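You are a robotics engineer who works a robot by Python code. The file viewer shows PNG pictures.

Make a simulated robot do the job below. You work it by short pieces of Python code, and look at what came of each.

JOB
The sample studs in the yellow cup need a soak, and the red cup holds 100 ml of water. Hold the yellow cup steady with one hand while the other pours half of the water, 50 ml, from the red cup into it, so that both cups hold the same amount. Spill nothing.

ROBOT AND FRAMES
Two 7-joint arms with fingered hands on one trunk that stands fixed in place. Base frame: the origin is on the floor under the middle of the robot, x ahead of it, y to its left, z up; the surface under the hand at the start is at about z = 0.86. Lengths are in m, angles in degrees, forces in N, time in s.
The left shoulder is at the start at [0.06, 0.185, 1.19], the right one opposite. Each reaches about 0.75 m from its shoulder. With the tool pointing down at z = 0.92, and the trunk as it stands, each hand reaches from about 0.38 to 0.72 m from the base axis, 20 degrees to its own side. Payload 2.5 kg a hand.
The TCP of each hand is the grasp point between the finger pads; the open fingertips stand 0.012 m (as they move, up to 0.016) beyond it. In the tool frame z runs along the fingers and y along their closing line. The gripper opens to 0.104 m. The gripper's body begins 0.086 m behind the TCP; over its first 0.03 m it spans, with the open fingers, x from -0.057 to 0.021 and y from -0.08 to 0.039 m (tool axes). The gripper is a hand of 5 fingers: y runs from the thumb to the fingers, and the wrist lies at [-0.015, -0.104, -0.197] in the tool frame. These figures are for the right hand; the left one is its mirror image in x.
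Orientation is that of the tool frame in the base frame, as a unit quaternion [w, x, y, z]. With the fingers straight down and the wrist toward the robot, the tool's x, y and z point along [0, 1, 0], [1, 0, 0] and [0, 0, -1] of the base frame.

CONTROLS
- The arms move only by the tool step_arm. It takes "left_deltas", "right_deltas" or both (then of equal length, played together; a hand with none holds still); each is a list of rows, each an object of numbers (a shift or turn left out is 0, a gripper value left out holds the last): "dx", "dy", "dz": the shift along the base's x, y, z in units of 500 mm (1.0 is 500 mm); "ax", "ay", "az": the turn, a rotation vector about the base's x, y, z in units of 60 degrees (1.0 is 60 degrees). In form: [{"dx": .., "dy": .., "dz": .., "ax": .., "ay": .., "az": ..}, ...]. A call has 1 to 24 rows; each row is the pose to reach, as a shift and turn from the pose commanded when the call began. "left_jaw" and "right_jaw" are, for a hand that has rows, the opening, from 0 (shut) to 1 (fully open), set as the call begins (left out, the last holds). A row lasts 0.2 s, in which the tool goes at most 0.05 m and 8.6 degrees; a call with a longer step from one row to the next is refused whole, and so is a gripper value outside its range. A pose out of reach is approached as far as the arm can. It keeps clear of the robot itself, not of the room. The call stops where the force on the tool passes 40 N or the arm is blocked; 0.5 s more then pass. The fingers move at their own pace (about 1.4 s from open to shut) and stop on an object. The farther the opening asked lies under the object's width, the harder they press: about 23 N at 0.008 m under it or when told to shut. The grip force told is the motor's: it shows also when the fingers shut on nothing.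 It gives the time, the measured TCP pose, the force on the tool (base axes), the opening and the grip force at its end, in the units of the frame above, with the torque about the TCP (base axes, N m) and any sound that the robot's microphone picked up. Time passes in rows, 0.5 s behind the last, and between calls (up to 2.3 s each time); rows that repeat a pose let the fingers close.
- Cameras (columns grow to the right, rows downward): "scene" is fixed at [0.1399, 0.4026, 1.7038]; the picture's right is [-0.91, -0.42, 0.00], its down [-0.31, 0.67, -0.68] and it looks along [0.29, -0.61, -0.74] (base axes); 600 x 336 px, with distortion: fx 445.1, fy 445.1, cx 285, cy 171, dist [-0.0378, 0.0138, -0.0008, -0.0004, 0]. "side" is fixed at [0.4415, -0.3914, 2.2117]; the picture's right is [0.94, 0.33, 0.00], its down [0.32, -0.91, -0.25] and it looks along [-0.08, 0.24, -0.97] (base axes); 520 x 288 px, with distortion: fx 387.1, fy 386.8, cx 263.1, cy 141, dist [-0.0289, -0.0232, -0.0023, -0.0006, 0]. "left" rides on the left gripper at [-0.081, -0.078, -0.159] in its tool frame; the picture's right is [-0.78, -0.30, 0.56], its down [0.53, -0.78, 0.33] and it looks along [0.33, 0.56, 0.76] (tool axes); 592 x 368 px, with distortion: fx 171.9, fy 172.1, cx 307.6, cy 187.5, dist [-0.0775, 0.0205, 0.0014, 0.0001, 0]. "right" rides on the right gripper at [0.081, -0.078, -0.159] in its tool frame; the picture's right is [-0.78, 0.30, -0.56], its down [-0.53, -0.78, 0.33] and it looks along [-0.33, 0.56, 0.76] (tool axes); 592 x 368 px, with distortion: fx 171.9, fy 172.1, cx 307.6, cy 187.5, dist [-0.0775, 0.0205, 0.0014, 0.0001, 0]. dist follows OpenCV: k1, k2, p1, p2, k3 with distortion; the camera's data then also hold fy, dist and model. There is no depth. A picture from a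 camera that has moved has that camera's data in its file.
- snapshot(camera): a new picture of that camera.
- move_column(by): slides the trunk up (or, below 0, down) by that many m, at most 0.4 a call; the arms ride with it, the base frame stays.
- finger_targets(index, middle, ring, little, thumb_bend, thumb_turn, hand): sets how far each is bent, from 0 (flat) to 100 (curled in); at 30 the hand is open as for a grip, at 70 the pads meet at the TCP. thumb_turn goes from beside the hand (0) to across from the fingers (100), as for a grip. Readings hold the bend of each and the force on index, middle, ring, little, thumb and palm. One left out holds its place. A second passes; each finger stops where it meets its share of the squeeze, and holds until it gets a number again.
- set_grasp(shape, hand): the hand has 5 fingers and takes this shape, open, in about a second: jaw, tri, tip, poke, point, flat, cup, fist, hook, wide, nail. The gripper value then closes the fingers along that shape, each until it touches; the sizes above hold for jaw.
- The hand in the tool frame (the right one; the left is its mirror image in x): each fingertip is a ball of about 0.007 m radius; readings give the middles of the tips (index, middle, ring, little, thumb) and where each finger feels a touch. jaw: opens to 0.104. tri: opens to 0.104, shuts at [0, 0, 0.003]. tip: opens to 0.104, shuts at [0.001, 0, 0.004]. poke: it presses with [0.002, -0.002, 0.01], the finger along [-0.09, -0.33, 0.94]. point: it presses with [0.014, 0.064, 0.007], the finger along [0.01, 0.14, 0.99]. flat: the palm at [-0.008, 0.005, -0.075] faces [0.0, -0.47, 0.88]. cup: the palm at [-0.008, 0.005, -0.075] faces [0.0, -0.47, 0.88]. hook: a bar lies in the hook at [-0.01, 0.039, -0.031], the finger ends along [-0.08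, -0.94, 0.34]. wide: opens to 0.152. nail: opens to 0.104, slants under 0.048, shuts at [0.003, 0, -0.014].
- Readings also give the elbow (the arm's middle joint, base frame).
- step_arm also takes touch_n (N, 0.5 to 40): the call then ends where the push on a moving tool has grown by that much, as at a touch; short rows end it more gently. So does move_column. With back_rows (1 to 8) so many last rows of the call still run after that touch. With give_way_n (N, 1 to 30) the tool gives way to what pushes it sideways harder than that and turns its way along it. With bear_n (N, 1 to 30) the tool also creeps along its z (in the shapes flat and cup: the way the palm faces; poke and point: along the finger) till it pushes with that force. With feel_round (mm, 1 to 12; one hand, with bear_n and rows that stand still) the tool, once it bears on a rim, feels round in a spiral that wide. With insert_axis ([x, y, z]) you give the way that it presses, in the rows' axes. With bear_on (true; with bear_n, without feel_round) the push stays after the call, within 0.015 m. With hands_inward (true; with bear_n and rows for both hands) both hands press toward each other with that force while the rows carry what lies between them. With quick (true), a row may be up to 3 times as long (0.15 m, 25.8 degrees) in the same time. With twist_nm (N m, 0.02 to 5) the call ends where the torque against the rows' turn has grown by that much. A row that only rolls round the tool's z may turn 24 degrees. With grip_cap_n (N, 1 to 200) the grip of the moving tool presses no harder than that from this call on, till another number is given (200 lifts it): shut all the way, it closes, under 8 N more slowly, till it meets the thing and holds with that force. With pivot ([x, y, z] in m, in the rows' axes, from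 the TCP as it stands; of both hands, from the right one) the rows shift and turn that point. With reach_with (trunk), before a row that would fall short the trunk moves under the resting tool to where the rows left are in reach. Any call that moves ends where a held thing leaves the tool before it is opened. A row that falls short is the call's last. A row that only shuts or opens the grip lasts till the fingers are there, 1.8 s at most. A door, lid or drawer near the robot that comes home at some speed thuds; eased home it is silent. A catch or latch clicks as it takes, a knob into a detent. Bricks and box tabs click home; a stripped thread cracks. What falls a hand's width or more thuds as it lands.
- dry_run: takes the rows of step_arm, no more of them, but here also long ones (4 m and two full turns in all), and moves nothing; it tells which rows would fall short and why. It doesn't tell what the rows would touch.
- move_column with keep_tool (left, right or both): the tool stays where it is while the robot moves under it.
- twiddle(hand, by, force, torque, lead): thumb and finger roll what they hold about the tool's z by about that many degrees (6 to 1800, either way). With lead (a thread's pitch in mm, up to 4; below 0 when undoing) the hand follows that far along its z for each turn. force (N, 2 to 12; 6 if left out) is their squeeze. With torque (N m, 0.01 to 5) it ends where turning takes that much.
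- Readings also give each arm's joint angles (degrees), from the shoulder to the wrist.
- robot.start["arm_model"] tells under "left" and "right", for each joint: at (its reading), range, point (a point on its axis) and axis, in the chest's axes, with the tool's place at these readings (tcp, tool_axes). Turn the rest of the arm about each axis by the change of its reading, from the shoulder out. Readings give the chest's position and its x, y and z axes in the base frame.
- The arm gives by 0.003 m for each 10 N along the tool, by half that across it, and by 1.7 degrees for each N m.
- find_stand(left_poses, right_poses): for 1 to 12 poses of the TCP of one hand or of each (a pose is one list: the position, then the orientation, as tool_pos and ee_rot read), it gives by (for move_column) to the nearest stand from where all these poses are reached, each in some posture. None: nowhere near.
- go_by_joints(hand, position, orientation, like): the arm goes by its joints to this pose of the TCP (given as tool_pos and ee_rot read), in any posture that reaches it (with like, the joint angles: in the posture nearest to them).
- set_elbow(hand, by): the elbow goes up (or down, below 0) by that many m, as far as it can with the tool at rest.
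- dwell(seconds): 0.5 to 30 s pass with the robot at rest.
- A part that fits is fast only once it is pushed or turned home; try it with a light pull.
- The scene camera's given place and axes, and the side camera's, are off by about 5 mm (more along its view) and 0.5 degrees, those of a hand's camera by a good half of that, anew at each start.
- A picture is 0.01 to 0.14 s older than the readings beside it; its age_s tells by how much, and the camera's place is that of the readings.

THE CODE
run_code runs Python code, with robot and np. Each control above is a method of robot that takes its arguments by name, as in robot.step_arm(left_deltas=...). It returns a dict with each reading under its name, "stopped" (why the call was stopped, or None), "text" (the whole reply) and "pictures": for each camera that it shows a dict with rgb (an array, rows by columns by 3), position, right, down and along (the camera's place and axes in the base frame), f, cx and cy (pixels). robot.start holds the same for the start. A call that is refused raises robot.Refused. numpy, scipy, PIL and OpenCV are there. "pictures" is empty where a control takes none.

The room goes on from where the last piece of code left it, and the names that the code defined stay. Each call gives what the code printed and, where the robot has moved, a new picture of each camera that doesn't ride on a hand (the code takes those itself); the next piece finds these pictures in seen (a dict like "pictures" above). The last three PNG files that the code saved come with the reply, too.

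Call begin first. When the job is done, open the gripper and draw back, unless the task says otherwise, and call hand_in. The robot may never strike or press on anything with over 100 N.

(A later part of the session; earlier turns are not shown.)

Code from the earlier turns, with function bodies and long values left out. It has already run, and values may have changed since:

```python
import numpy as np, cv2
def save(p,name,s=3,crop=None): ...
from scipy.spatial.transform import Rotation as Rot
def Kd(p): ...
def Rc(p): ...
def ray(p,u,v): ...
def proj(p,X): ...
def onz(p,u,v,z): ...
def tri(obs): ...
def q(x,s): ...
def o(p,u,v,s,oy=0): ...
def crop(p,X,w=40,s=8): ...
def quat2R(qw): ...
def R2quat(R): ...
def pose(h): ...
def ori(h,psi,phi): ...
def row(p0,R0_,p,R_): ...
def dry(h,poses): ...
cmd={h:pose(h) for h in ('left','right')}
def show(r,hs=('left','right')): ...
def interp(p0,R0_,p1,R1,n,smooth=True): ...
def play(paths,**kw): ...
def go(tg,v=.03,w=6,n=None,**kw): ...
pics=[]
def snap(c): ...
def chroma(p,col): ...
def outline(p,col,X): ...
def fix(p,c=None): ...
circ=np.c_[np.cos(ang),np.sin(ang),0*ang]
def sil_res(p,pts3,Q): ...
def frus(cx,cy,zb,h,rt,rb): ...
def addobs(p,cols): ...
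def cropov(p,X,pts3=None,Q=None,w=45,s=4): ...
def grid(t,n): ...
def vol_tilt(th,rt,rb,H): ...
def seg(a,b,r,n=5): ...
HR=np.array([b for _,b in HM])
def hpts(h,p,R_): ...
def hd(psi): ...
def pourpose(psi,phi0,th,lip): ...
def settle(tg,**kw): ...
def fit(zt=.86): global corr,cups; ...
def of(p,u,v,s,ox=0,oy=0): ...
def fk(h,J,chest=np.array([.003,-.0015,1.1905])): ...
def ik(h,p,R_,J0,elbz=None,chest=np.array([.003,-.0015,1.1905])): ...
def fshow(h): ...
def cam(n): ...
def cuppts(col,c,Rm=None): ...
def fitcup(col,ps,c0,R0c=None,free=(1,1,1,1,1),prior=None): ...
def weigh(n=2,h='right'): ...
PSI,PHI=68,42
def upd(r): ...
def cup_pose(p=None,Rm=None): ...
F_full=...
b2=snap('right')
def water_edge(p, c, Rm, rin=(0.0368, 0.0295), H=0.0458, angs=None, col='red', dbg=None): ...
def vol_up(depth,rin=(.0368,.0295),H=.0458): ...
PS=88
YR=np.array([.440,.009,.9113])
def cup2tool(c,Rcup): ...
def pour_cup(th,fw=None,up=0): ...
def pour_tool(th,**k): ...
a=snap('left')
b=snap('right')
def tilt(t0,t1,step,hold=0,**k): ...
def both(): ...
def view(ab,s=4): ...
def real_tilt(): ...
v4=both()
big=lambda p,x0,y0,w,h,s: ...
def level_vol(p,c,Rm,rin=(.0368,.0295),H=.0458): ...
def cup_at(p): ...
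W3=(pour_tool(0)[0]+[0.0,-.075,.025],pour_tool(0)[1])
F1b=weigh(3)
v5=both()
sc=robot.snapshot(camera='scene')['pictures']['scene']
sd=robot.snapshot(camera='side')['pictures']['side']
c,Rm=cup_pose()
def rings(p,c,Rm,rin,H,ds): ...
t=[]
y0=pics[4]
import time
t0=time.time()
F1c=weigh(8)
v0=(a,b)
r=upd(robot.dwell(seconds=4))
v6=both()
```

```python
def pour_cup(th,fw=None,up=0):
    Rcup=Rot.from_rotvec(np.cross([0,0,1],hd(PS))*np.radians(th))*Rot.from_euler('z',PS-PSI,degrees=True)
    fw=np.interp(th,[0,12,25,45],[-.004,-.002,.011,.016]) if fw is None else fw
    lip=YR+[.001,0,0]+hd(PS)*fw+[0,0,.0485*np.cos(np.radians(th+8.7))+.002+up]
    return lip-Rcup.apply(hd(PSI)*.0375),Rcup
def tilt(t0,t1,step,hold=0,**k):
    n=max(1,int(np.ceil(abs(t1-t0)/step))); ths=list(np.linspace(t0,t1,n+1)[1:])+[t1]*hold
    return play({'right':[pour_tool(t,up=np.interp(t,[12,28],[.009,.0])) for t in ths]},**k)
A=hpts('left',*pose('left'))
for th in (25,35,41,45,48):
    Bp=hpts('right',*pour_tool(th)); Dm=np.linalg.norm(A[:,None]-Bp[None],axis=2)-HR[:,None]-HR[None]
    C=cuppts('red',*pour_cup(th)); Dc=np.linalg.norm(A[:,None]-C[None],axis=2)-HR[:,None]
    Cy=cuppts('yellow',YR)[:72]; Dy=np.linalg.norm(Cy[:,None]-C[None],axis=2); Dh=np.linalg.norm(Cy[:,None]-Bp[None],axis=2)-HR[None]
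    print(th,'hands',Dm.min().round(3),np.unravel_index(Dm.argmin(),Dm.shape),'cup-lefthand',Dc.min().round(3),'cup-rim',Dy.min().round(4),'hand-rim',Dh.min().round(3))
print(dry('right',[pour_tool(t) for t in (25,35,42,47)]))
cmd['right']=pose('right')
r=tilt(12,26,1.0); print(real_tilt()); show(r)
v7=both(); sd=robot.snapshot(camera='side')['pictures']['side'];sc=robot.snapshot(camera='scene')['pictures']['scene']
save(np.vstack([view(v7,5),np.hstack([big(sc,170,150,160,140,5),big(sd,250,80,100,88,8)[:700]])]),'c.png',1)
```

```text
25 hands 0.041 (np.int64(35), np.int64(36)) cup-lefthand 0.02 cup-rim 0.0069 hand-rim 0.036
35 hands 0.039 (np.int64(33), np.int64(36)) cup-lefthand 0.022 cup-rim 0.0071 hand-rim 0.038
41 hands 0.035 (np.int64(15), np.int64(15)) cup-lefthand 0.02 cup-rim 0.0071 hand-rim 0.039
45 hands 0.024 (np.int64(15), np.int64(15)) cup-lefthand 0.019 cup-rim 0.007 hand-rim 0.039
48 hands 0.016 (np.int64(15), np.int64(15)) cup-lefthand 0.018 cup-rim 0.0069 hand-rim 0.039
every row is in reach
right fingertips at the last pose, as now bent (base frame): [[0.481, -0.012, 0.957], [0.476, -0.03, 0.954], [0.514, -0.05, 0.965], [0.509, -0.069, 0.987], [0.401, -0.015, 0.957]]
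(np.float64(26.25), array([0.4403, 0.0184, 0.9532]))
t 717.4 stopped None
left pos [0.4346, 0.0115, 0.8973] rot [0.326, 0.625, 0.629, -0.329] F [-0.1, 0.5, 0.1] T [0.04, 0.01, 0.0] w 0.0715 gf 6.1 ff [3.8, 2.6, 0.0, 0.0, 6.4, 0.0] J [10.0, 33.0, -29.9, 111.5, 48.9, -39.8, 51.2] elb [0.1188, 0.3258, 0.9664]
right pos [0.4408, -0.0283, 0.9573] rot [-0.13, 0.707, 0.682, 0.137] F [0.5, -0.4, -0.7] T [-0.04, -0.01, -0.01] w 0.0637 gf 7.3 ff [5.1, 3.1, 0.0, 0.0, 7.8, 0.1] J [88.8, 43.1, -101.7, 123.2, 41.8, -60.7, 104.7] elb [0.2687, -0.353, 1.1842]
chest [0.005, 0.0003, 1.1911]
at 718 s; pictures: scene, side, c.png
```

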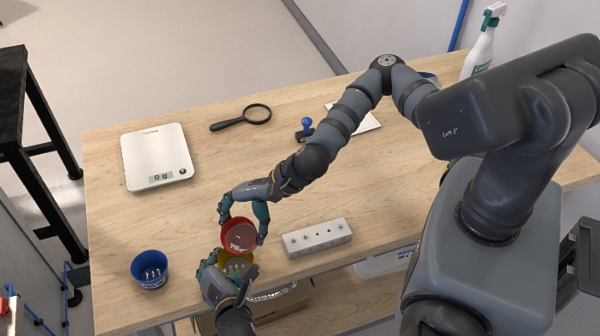

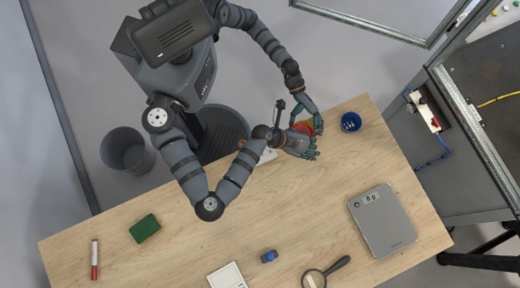

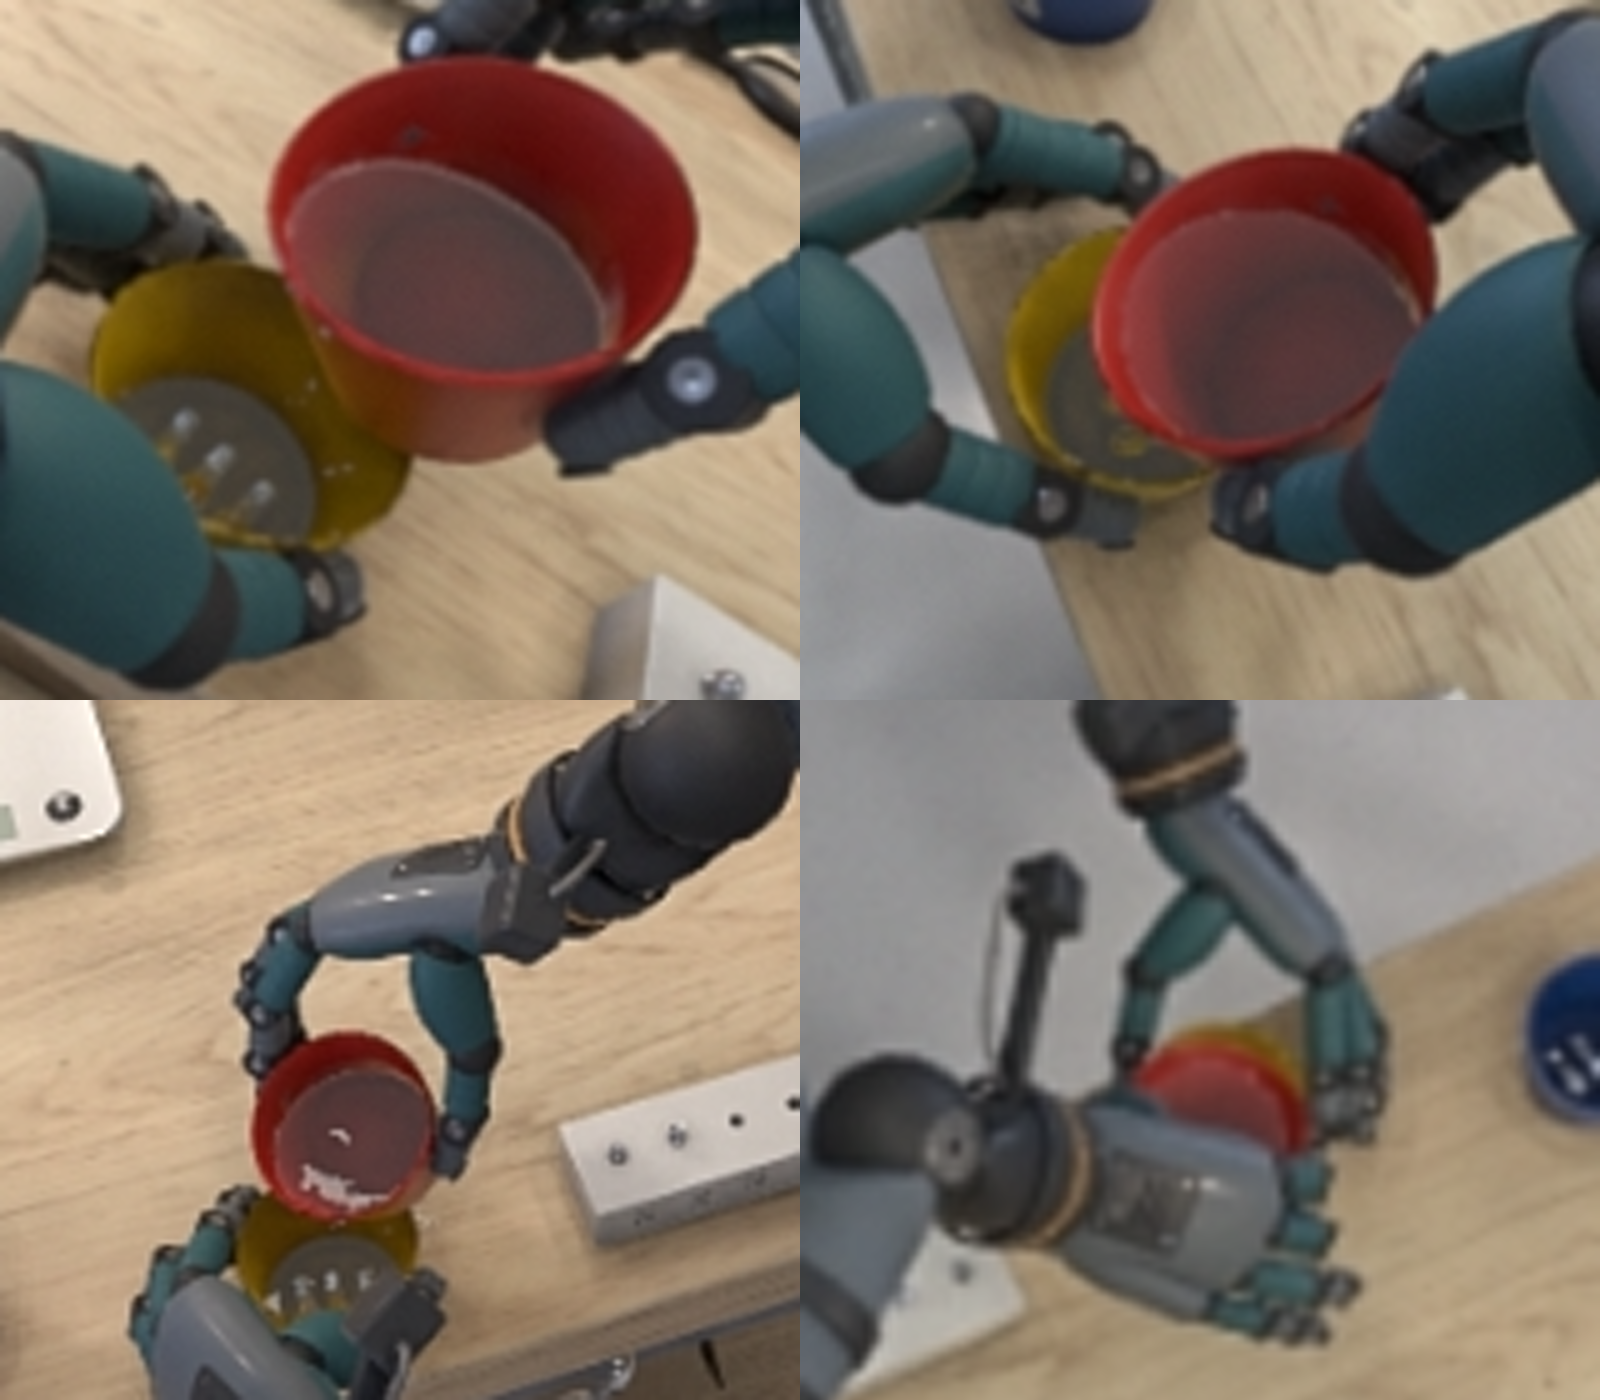

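```python
r=tilt(26,41,.8); print(r['time'],r['stopped'],real_tilt()); v1=both()
r=upd(robot.dwell(seconds=2)); print(r['time'],r['right_mean force'],real_tilt()); v2=both()
r=tilt(41,26,1.5); r=upd(robot.dwell(seconds=2))
r=tilt(26,12,1.5); r=upd(robot.dwell(seconds=3)); v3=both(); show(r)
for p in (*v0,*v6,*v3): print(p['cam'],np.round(level_vol(p,*cup_at(p)),4))
F2=weigh(4); print('second part ml',(F2[2]+.944)/9.81*1000)
def ylevel(p):
    W=water_edge(p,YR,Rot.identity(),(.0355,.0285),.056,col='yellow'); return np.percentile(W[:,3],[25,50,75]).round(4)
print(ylevel(v6[0]),ylevel(v3[0]))
save(np.vstack([view(v1),view(v2),view(v3)]),'c.png',1)
```

```text
722.2 None (np.float64(41.2), array([0.4417, 0.0236, 0.9437]))
725.1 [0.03, -0.17, -0.67] (np.float64(41.2), array([0.4416, 0.0238, 0.9439]))
t 735.9 stopped None
left pos [0.4346, 0.0112, 0.8973] rot [0.326, 0.625, 0.629, -0.329] F [-0.8, -0.1, -0.4] T [0.01, 0.02, -0.02] w 0.0715 gf 6.9 ff [3.8, 2.7, 0.0, 0.0, 6.4, 0.0] J [10.0, 33.0, -29.9, 111.4, 48.9, -39.7, 51.2] elb [0.1179, 0.3238, 0.9654]
right pos [0.442, -0.0375, 0.9604] rot [-0.209, 0.684, 0.663, 0.221] F [-0.3, 0.0, -1.1] T [-0.02, 0.0, 0.01] w 0.0639 gf 8.4 ff [5.0, 3.1, 0.1, 0.0, 7.8, 0.0] J [80.1, 54.5, -97.5, 124.4, 36.1, -44.4, 105.7] elb [0.2298, -0.3915, 1.1586]
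chest [0.0034, 0.0001, 1.1918]
left [9.30844e+01 9.60700e-01 1.00000e-03 2.70000e+01]
right [8.77188e+01 9.59300e-01 2.50000e-03 3.00000e+01]
left [7.28871e+01 9.55000e-01 7.00000e-04 3.00000e+01]
right [6.95678e+01 9.54100e-01 1.80000e-03 3.00000e+01]
left [4.99415e+01 9.47100e-01 2.70000e-03 3.00000e+01]
right [4.59835e+01 9.45900e-01 1.60000e-03 3.00000e+01]
mean forces [[-0.04, 0.01, -0.72], [0.03, -0.04, -0.75], [0.0, 0.04, -0.75], [0.06, -0.02, -0.77]] -> [ 0.012 -0.002 -0.747]
second part ml 20.03058103975535
[0.0407 0.0414 0.0422] [0.0293 0.0319 0.0335]
at 856 s; pictures: scene, side, c.png
```

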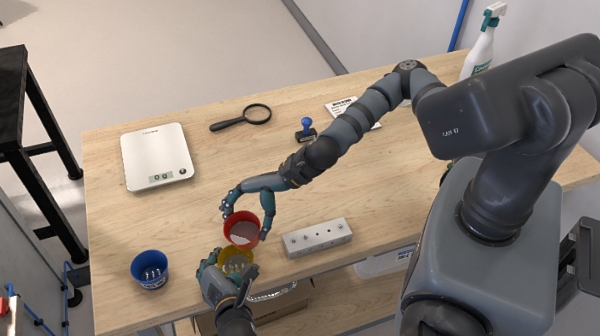

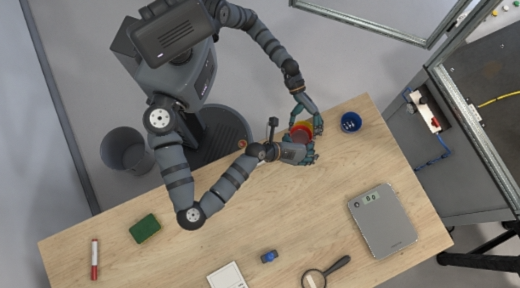

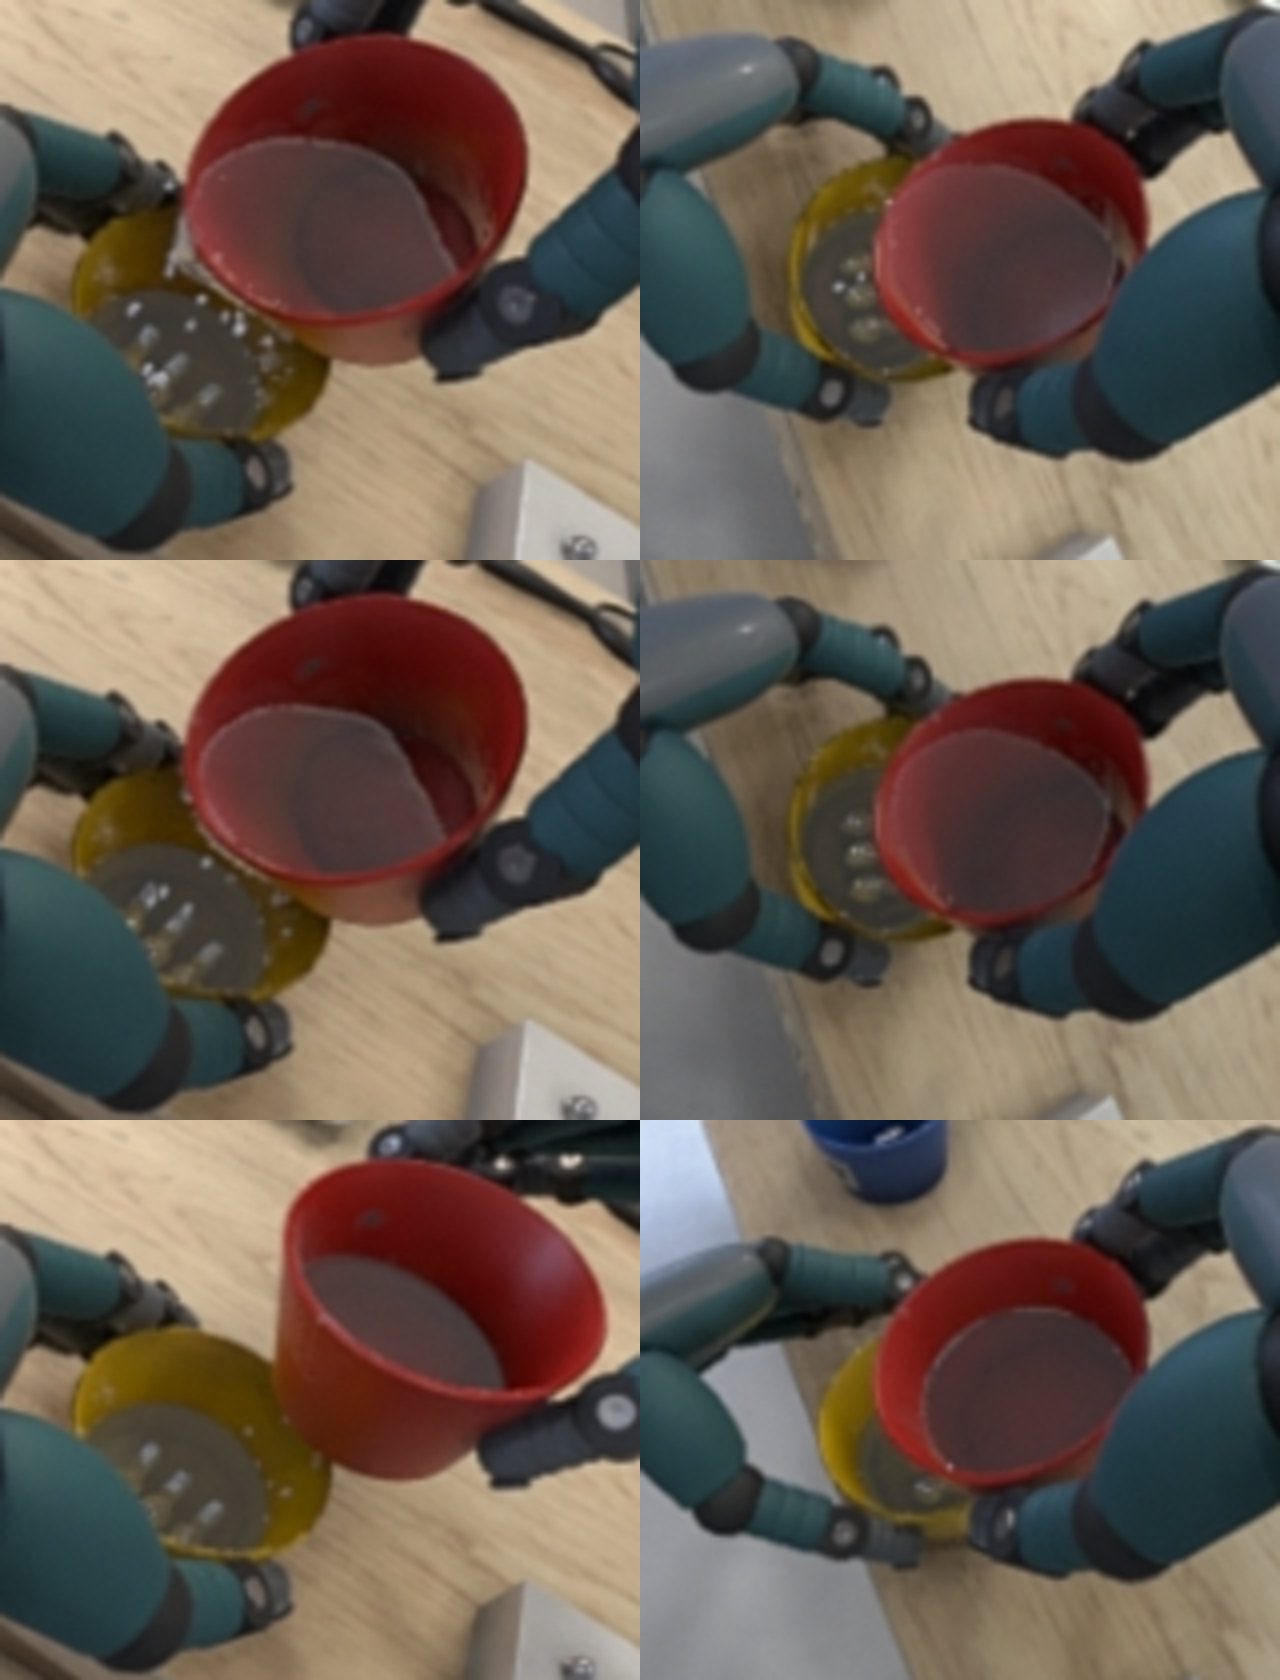

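```python
r=go({'right':pour_tool(0,up=.012)},n=10)
r=go({'right':W3},n=14); r=upd(robot.dwell(seconds=3)); show(r,['right'])
F2b=weigh(8); F2m=(F2[2]*4+F2b[2]*8)/12; print('F2',F2m,'second part',(F2m+.949)/9.81*1000,'total',(F2m-F_full[2])/9.81*1000)
v8=both(); sc8=snap('scene'); sd8=snap('side')
for p in (b2,v5[1],v8[1]):
    W=water_edge(p,*cup_at(p)); print([(int(w[4]),float(round(w[3]*1000,1))) for w in W[::2]])
for p in (v5[0],v8[0],v5[1],v8[1],sc8): print(p['cam'],ylevel(p))
save(np.hstack([big(v8[0],270,150,130,130,6),big(v8[1],200,160,130,130,6)]),'c.png',1)
save(np.hstack([big(sc8,190,170,120,120,7),big(sd8,270,110,60,60,14)]),'d.png',1)
```

```text
t 865.0 stopped None
right pos [0.4408, -0.1146, 0.9734] rot [-0.28, 0.659, 0.634, 0.291] F [0.0, -0.2, -0.8] T [0.04, -0.04, 0.02] w 0.0639 gf 7.9 ff [5.0, 3.2, 0.1, 0.1, 7.8, 0.0] J [85.1, 72.8, -107.4, 120.6, 52.1, -16.1, 89.4] elb [0.1578, -0.4378, 1.1783]
chest [0.0032, -0.0002, 1.1943]
mean forces [[0.06, 0.01, -0.74], [-0.02, 0.04, -0.74], [0.0, -0.02, -0.66], [0.02, -0.02, -0.73], [0.0, 0.05, -0.68], [0.06, 0.02, -0.71], [0.0, -0.03, -0.71], [0.03, -0.01, -0.74]] -> [ 0.019  0.005 -0.714]
F2 -0.725 second part 22.83384301732925 total 38.905878355419645
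[(0, 14.5), (12, 15.0), (24, 15.0), (36, 14.5), (48, 15.0), (60, 14.8), (72, 15.0), (84, 15.5), (96, 17.5), (108, 17.8), (300, 16.3), (312, 15.3), (324, 15.5), (336, 14.5), (348, 14.3)]
[(0, 21.3), (12, 21.3), (24, 22.3), (36, 20.8), (48, 20.8), (60, 20.0), (72, 21.5), (84, 22.5), (96, 23.5), (108, 23.3), (300, 24.0), (312, 23.0), (324, 23.5), (336, 22.3), (348, 21.3)]
[(0, 28.3), (12, 28.3), (24, 28.8), (36, 28.3), (48, 27.8), (60, 27.3), (72, 28.5), (84, 28.8), (96, 30.0), (108, 30.0), (300, 32.0), (312, 30.5), (324, 30.0), (336, 29.5), (348, 28.3)]
left [0.0398 0.0407 0.0423]
left [0.0304 0.0321 0.0341]
right [0.042  0.0426 0.0429]
right [0.0329 0.0335 0.0341]
scene [0.0313 0.0319 0.0322]
at 1105 s; pictures: scene, side, c.png, d.png
```

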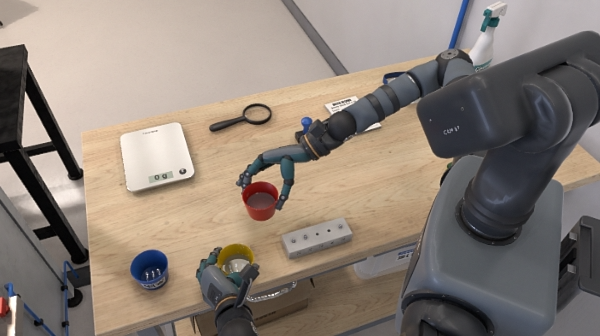

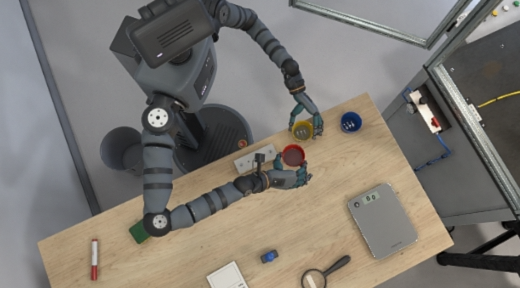

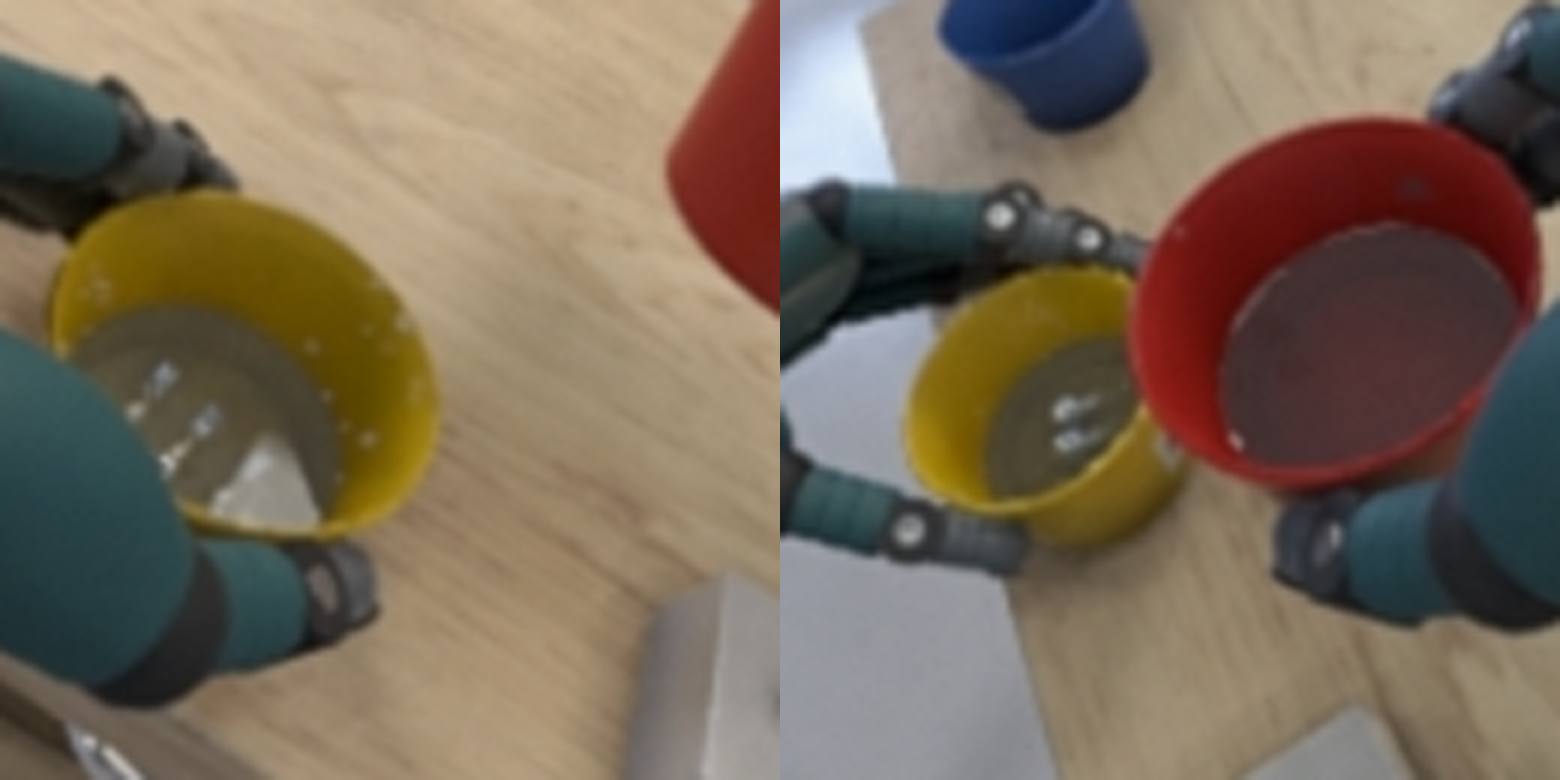

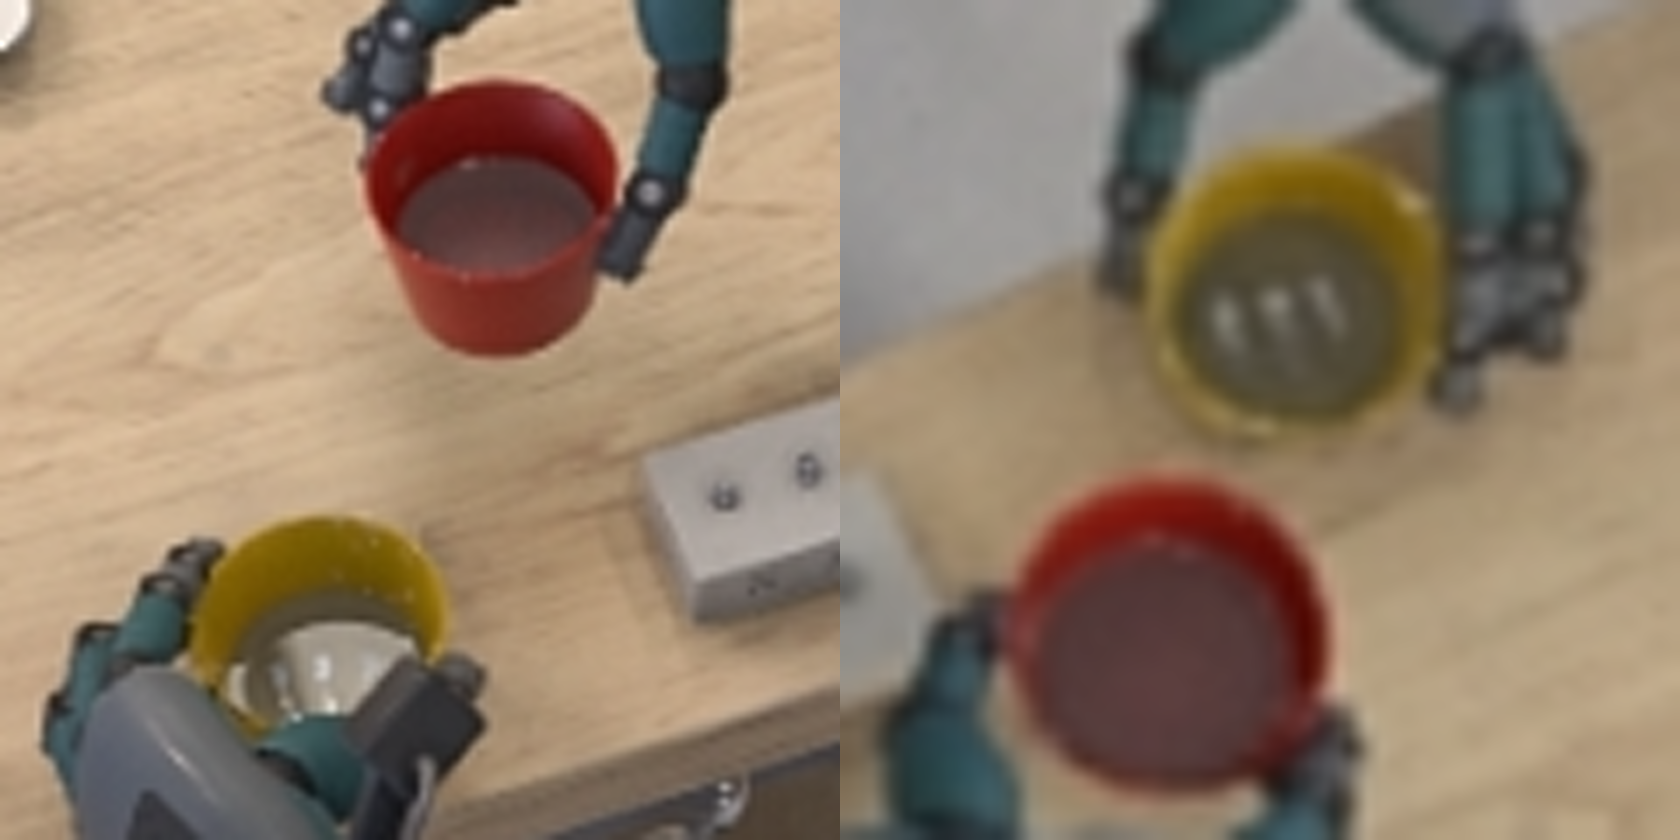

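```python
cmd['right']=pose('right')
r=go({'right':pour_tool(12,up=.009)},n=18); r=upd(robot.dwell(seconds=1)); print(real_tilt())
cmd['right']=pose('right')
r=tilt(12,32,1.0); print(real_tilt(), (pour_cup(32)[0]+pour_cup(32)[1].apply(hd(PSI)*.0375)).round(4))
assert not r['stopped']
r=tilt(32,44.4,.8); print(r['time'],r['stopped'],real_tilt()); v1=both()
r=upd(robot.dwell(seconds=2)); print(r['time'],r['right_mean force'],r['left_mean force'],real_tilt()); v2=both()
r=tilt(44.4,28,1.5); r=upd(robot.dwell(seconds=2))
r=tilt(28,12,1.5); r=upd(robot.dwell(seconds=3)); v9=both(); show(r)
for p in (*v0,*v6,*v3,*v9): print(p['cam'],np.round(level_vol(p,*cup_at(p)),4))
print(ylevel(v3[0]),ylevel(v9[0]))
save(np.vstack([view(v1),view(v2),view(v9)]),'c.png',1)
```

```text
(np.float64(12.09), array([0.4411, 0.0077, 0.9664]))
(np.float64(31.99), array([0.441 , 0.021 , 0.9497])) [0.4414 0.0217 0.9501]
1118.7 None (np.float64(44.21), array([0.4427, 0.0243, 0.9444]))
1121.6 [-0.03, 0.09, -0.82] [-0.23, 0.03, -0.12] (np.float64(44.21), array([0.4402, 0.0245, 0.9429]))
t 1131.9 stopped None
left pos [0.4346, 0.0112, 0.8973] rot [0.326, 0.625, 0.629, -0.329] F [-0.8, -1.2, 1.0] T [-0.01, 0.02, 0.0] w 0.0715 gf 6.1 ff [3.9, 2.5, 0.0, 0.0, 6.4, 0.1] J [10.1, 33.0, -30.1, 111.2, 49.0, -39.5, 51.1] elb [0.1159, 0.3238, 0.9686]
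right pos [0.4405, -0.0395, 0.9623] rot [-0.216, 0.687, 0.658, 0.221] F [0.0, 0.5, -0.8] T [0.0, 0.05, 0.02] w 0.0635 gf 7.7 ff [5.0, 3.1, 0.0, 0.0, 7.7, 0.0] J [83.0, 54.5, -100.9, 124.4, 36.0, -42.9, 108.0] elb [0.2323, -0.3948, 1.167]
chest [0.0048, 0.0, 1.1922]
left [9.30844e+01 9.60700e-01 1.00000e-03 2.70000e+01]
right [8.77188e+01 9.59300e-01 2.50000e-03 3.00000e+01]
left [7.28871e+01 9.55000e-01 7.00000e-04 3.00000e+01]
right [6.95678e+01 9.54100e-01 1.80000e-03 3.00000e+01]
left [4.99415e+01 9.47100e-01 2.70000e-03 3.00000e+01]
right [4.59835e+01 9.45900e-01 1.60000e-03 3.00000e+01]
left [3.44982e+01 9.44300e-01 5.60000e-03 3.00000e+01]
right [4.66455e+01 9.48100e-01 7.00000e-04 3.00000e+01]
[0.0293 0.0319 0.0335] [0.0326 0.0332 0.0338]
at 1132 s; pictures: scene, side, c.png
```

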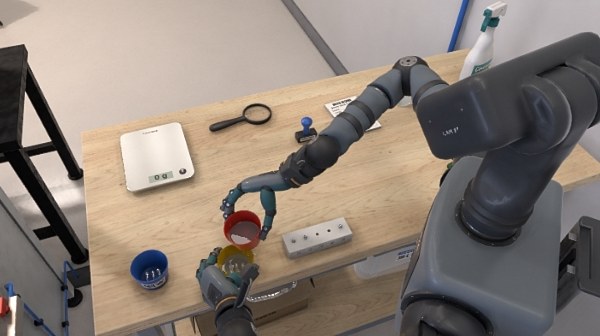

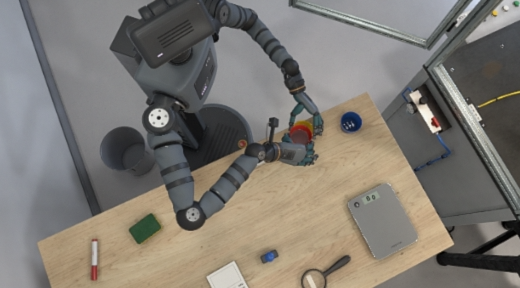

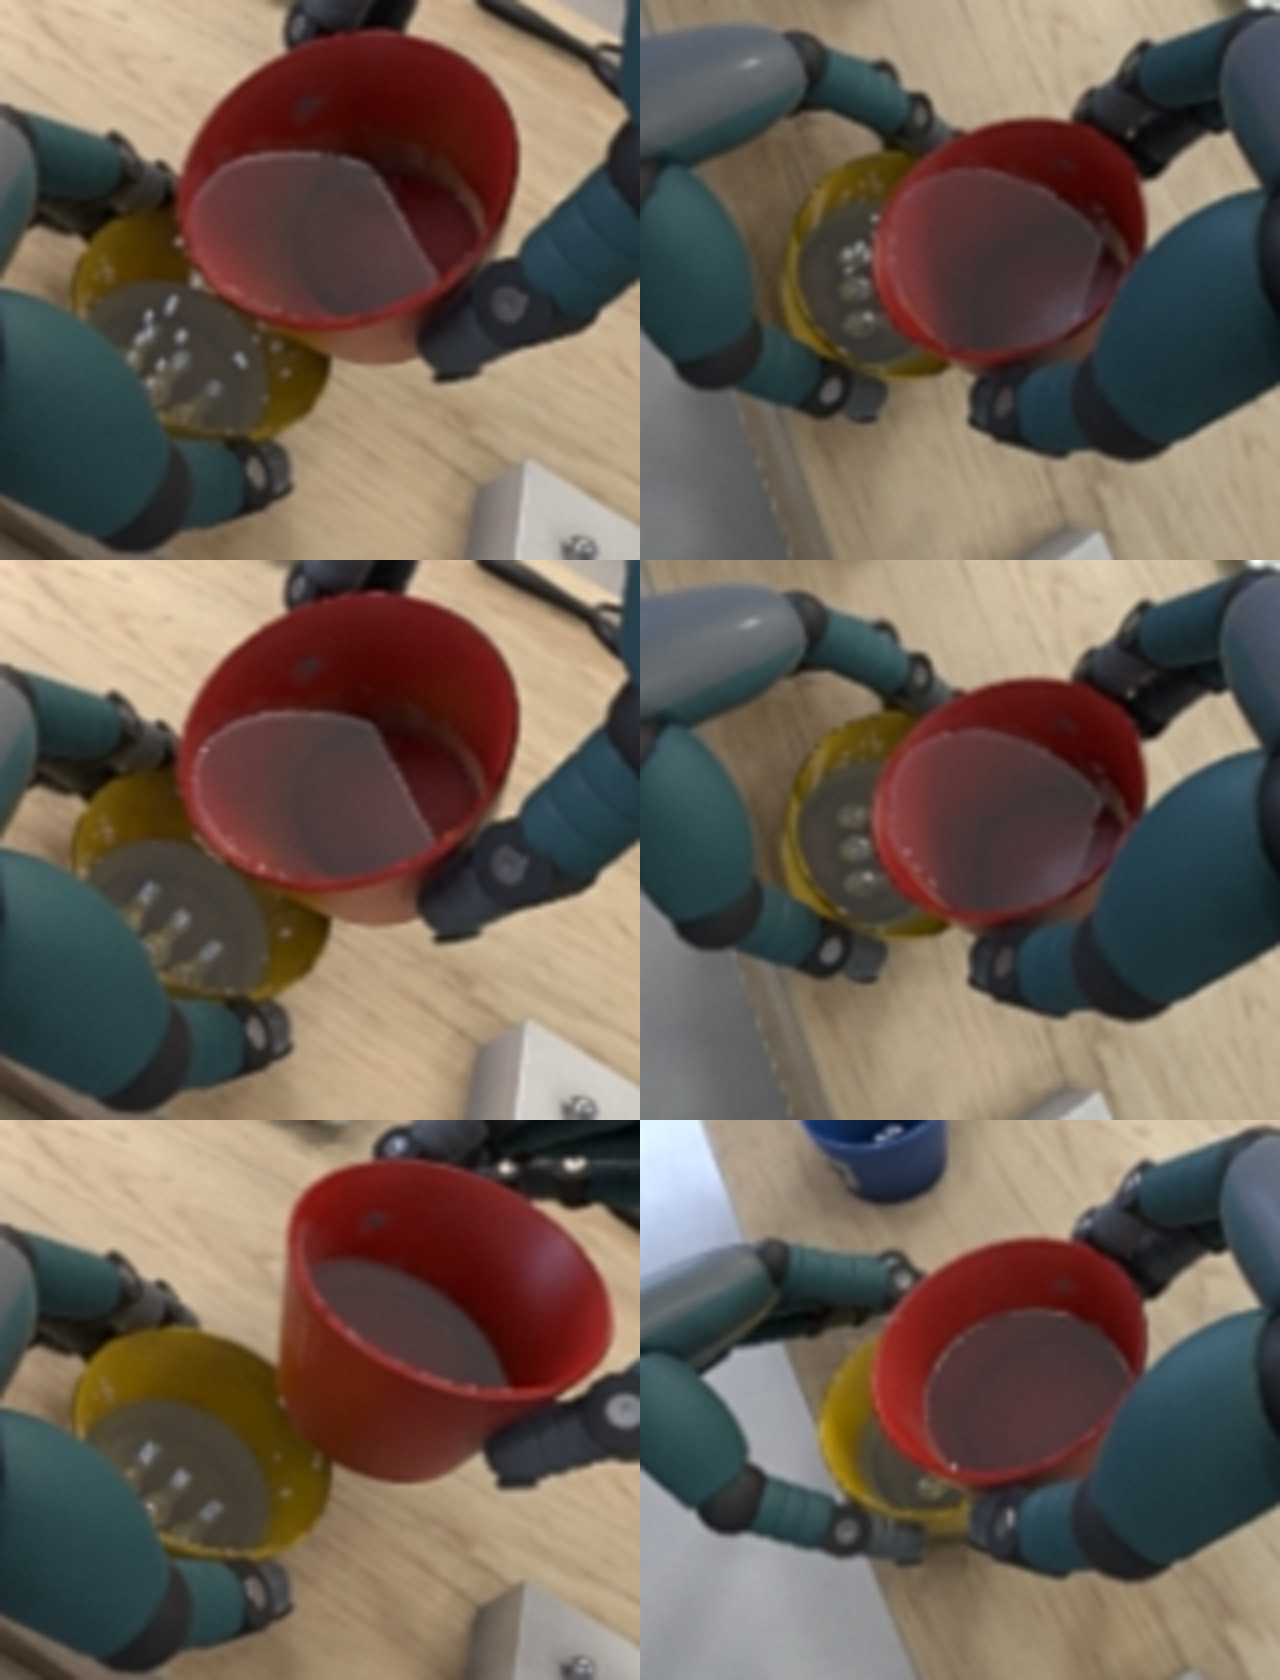

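```python
r=go({'right':pour_tool(0,up=.012)},n=10)
r=go({'right':W3},n=14); r=upd(robot.dwell(seconds=3)); show(r,['right'])
F3=weigh(10); print('third part',(F3[2]-F2m)/9.81*1000,'total',(F3[2]-F_full[2])/9.81*1000)
v10=both(); sc10=snap('scene'); sd10=snap('side')
c,Rm=cup_pose(); print('expected',c.round(4),Rm.apply([0,0,1]).round(3)); fitcup('red',[*v10,sc10,sd10],c,Rm)
c,Rm=cup_at(v8[1]); print('expected',c.round(4),Rm.apply([0,0,1]).round(3)); fitcup('red',[*v8,sc8,sd8],c,Rm)
for p in (v8[1],v10[1],sc8,sc10):
    W=water_edge(p,*cup_at(p)); print([(int(w[4]),float(round(w[3]*1000,1))) for w in W[::2]])
for p in (v8[0],v10[0],v8[1],v10[1],sc8,sc10): print(p['cam'],ylevel(p))
save(np.vstack([np.hstack([big(v[0],270,160,100,100,7),big(v[1],215,165,115,100,7)]) for v in (v8,v10)]),'c.png',1)
```

```text
t 1140.6 stopped None
right pos [0.4395, -0.1142, 0.9729] rot [-0.284, 0.658, 0.633, 0.292] F [-0.3, -0.2, -0.3] T [0.0, 0.0, -0.02] w 0.0635 gf 8.0 ff [4.9, 3.1, 0.0, 0.0, 7.7, 0.1] J [90.2, 72.7, -112.8, 120.8, 52.0, -14.7, 91.0] elb [0.1582, -0.4355, 1.1828]
chest [0.0046, -0.0006, 1.1909]
mean forces [[-0.01, 0.04, -0.68], [-0.06, 0.01, -0.7], [0.03, 0.04, -0.71], [-0.02, 0.02, -0.67], [-0.01, -0.05, -0.69], [0.0, -0.01, -0.69], [0.05, 0.02, -0.7], [0.0, 0.04, -0.68], [0.01, 0.06, -0.62], [-0.04, -0.04, -0.73]] -> [-0.005  0.013 -0.687]
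third part 3.8735983690112166 total 42.77947672443086
expected [ 0.4377 -0.108   0.9899] [ 0.002 -0.001  1.   ]
red rim centre [ 0.4374 -0.1062  0.9897] axis [0.005 0.032 0.999] tilt 1.8 n [24, 24, 38, 31] med 0.48
expected [ 0.4389 -0.1082  0.9904] [-0.002  0.006  1.   ]
red rim centre [ 0.4379 -0.1057  0.9905] axis [-0.023  0.062  0.998] tilt 3.8 n [25, 22, 38, 31] med 0.4
[(0, 28.3), (12, 28.3), (24, 28.8), (36, 28.3), (48, 27.8), (60, 27.3), (72, 28.5), (84, 28.8), (96, 30.0), (108, 30.0), (300, 32.0), (312, 30.5), (324, 30.0), (336, 29.5), (348, 28.3)]
[(0, 30.0), (12, 30.3), (24, 31.0), (36, 30.0), (48, 29.5), (60, 29.3), (72, 29.5), (84, 30.3), (96, 31.0), (108, 30.8), (300, 34.3), (312, 33.0), (324, 32.5), (336, 32.3), (348, 30.8)]
[(204, 32.8), (216, 32.8), (228, 32.3), (240, 33.3), (252, 33.0), (264, 32.0), (276, 31.8), (288, 31.0), (300, 30.3), (312, 31.0), (324, 31.0), (336, 31.0), (348, 31.3)]
[(204, 33.3), (216, 33.0), (228, 33.3), (240, 33.5), (252, 32.5), (264, 31.8), (276, 31.8), (288, 30.5), (300, 31.0), (312, 31.5), (324, 31.8), (336, 31.3), (348, 31.3)]
left [0.0304 0.0321 0.0341]
left [0.0326 0.033  0.0338]
right [0.0329 0.0335 0.0341]
right [0.0332 0.0335 0.0343]
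scene [0.0313 0.0319 0.0322]
scene [0.0304 0.0307 0.0316]
at 1441 s; pictures: scene, side, c.png
```

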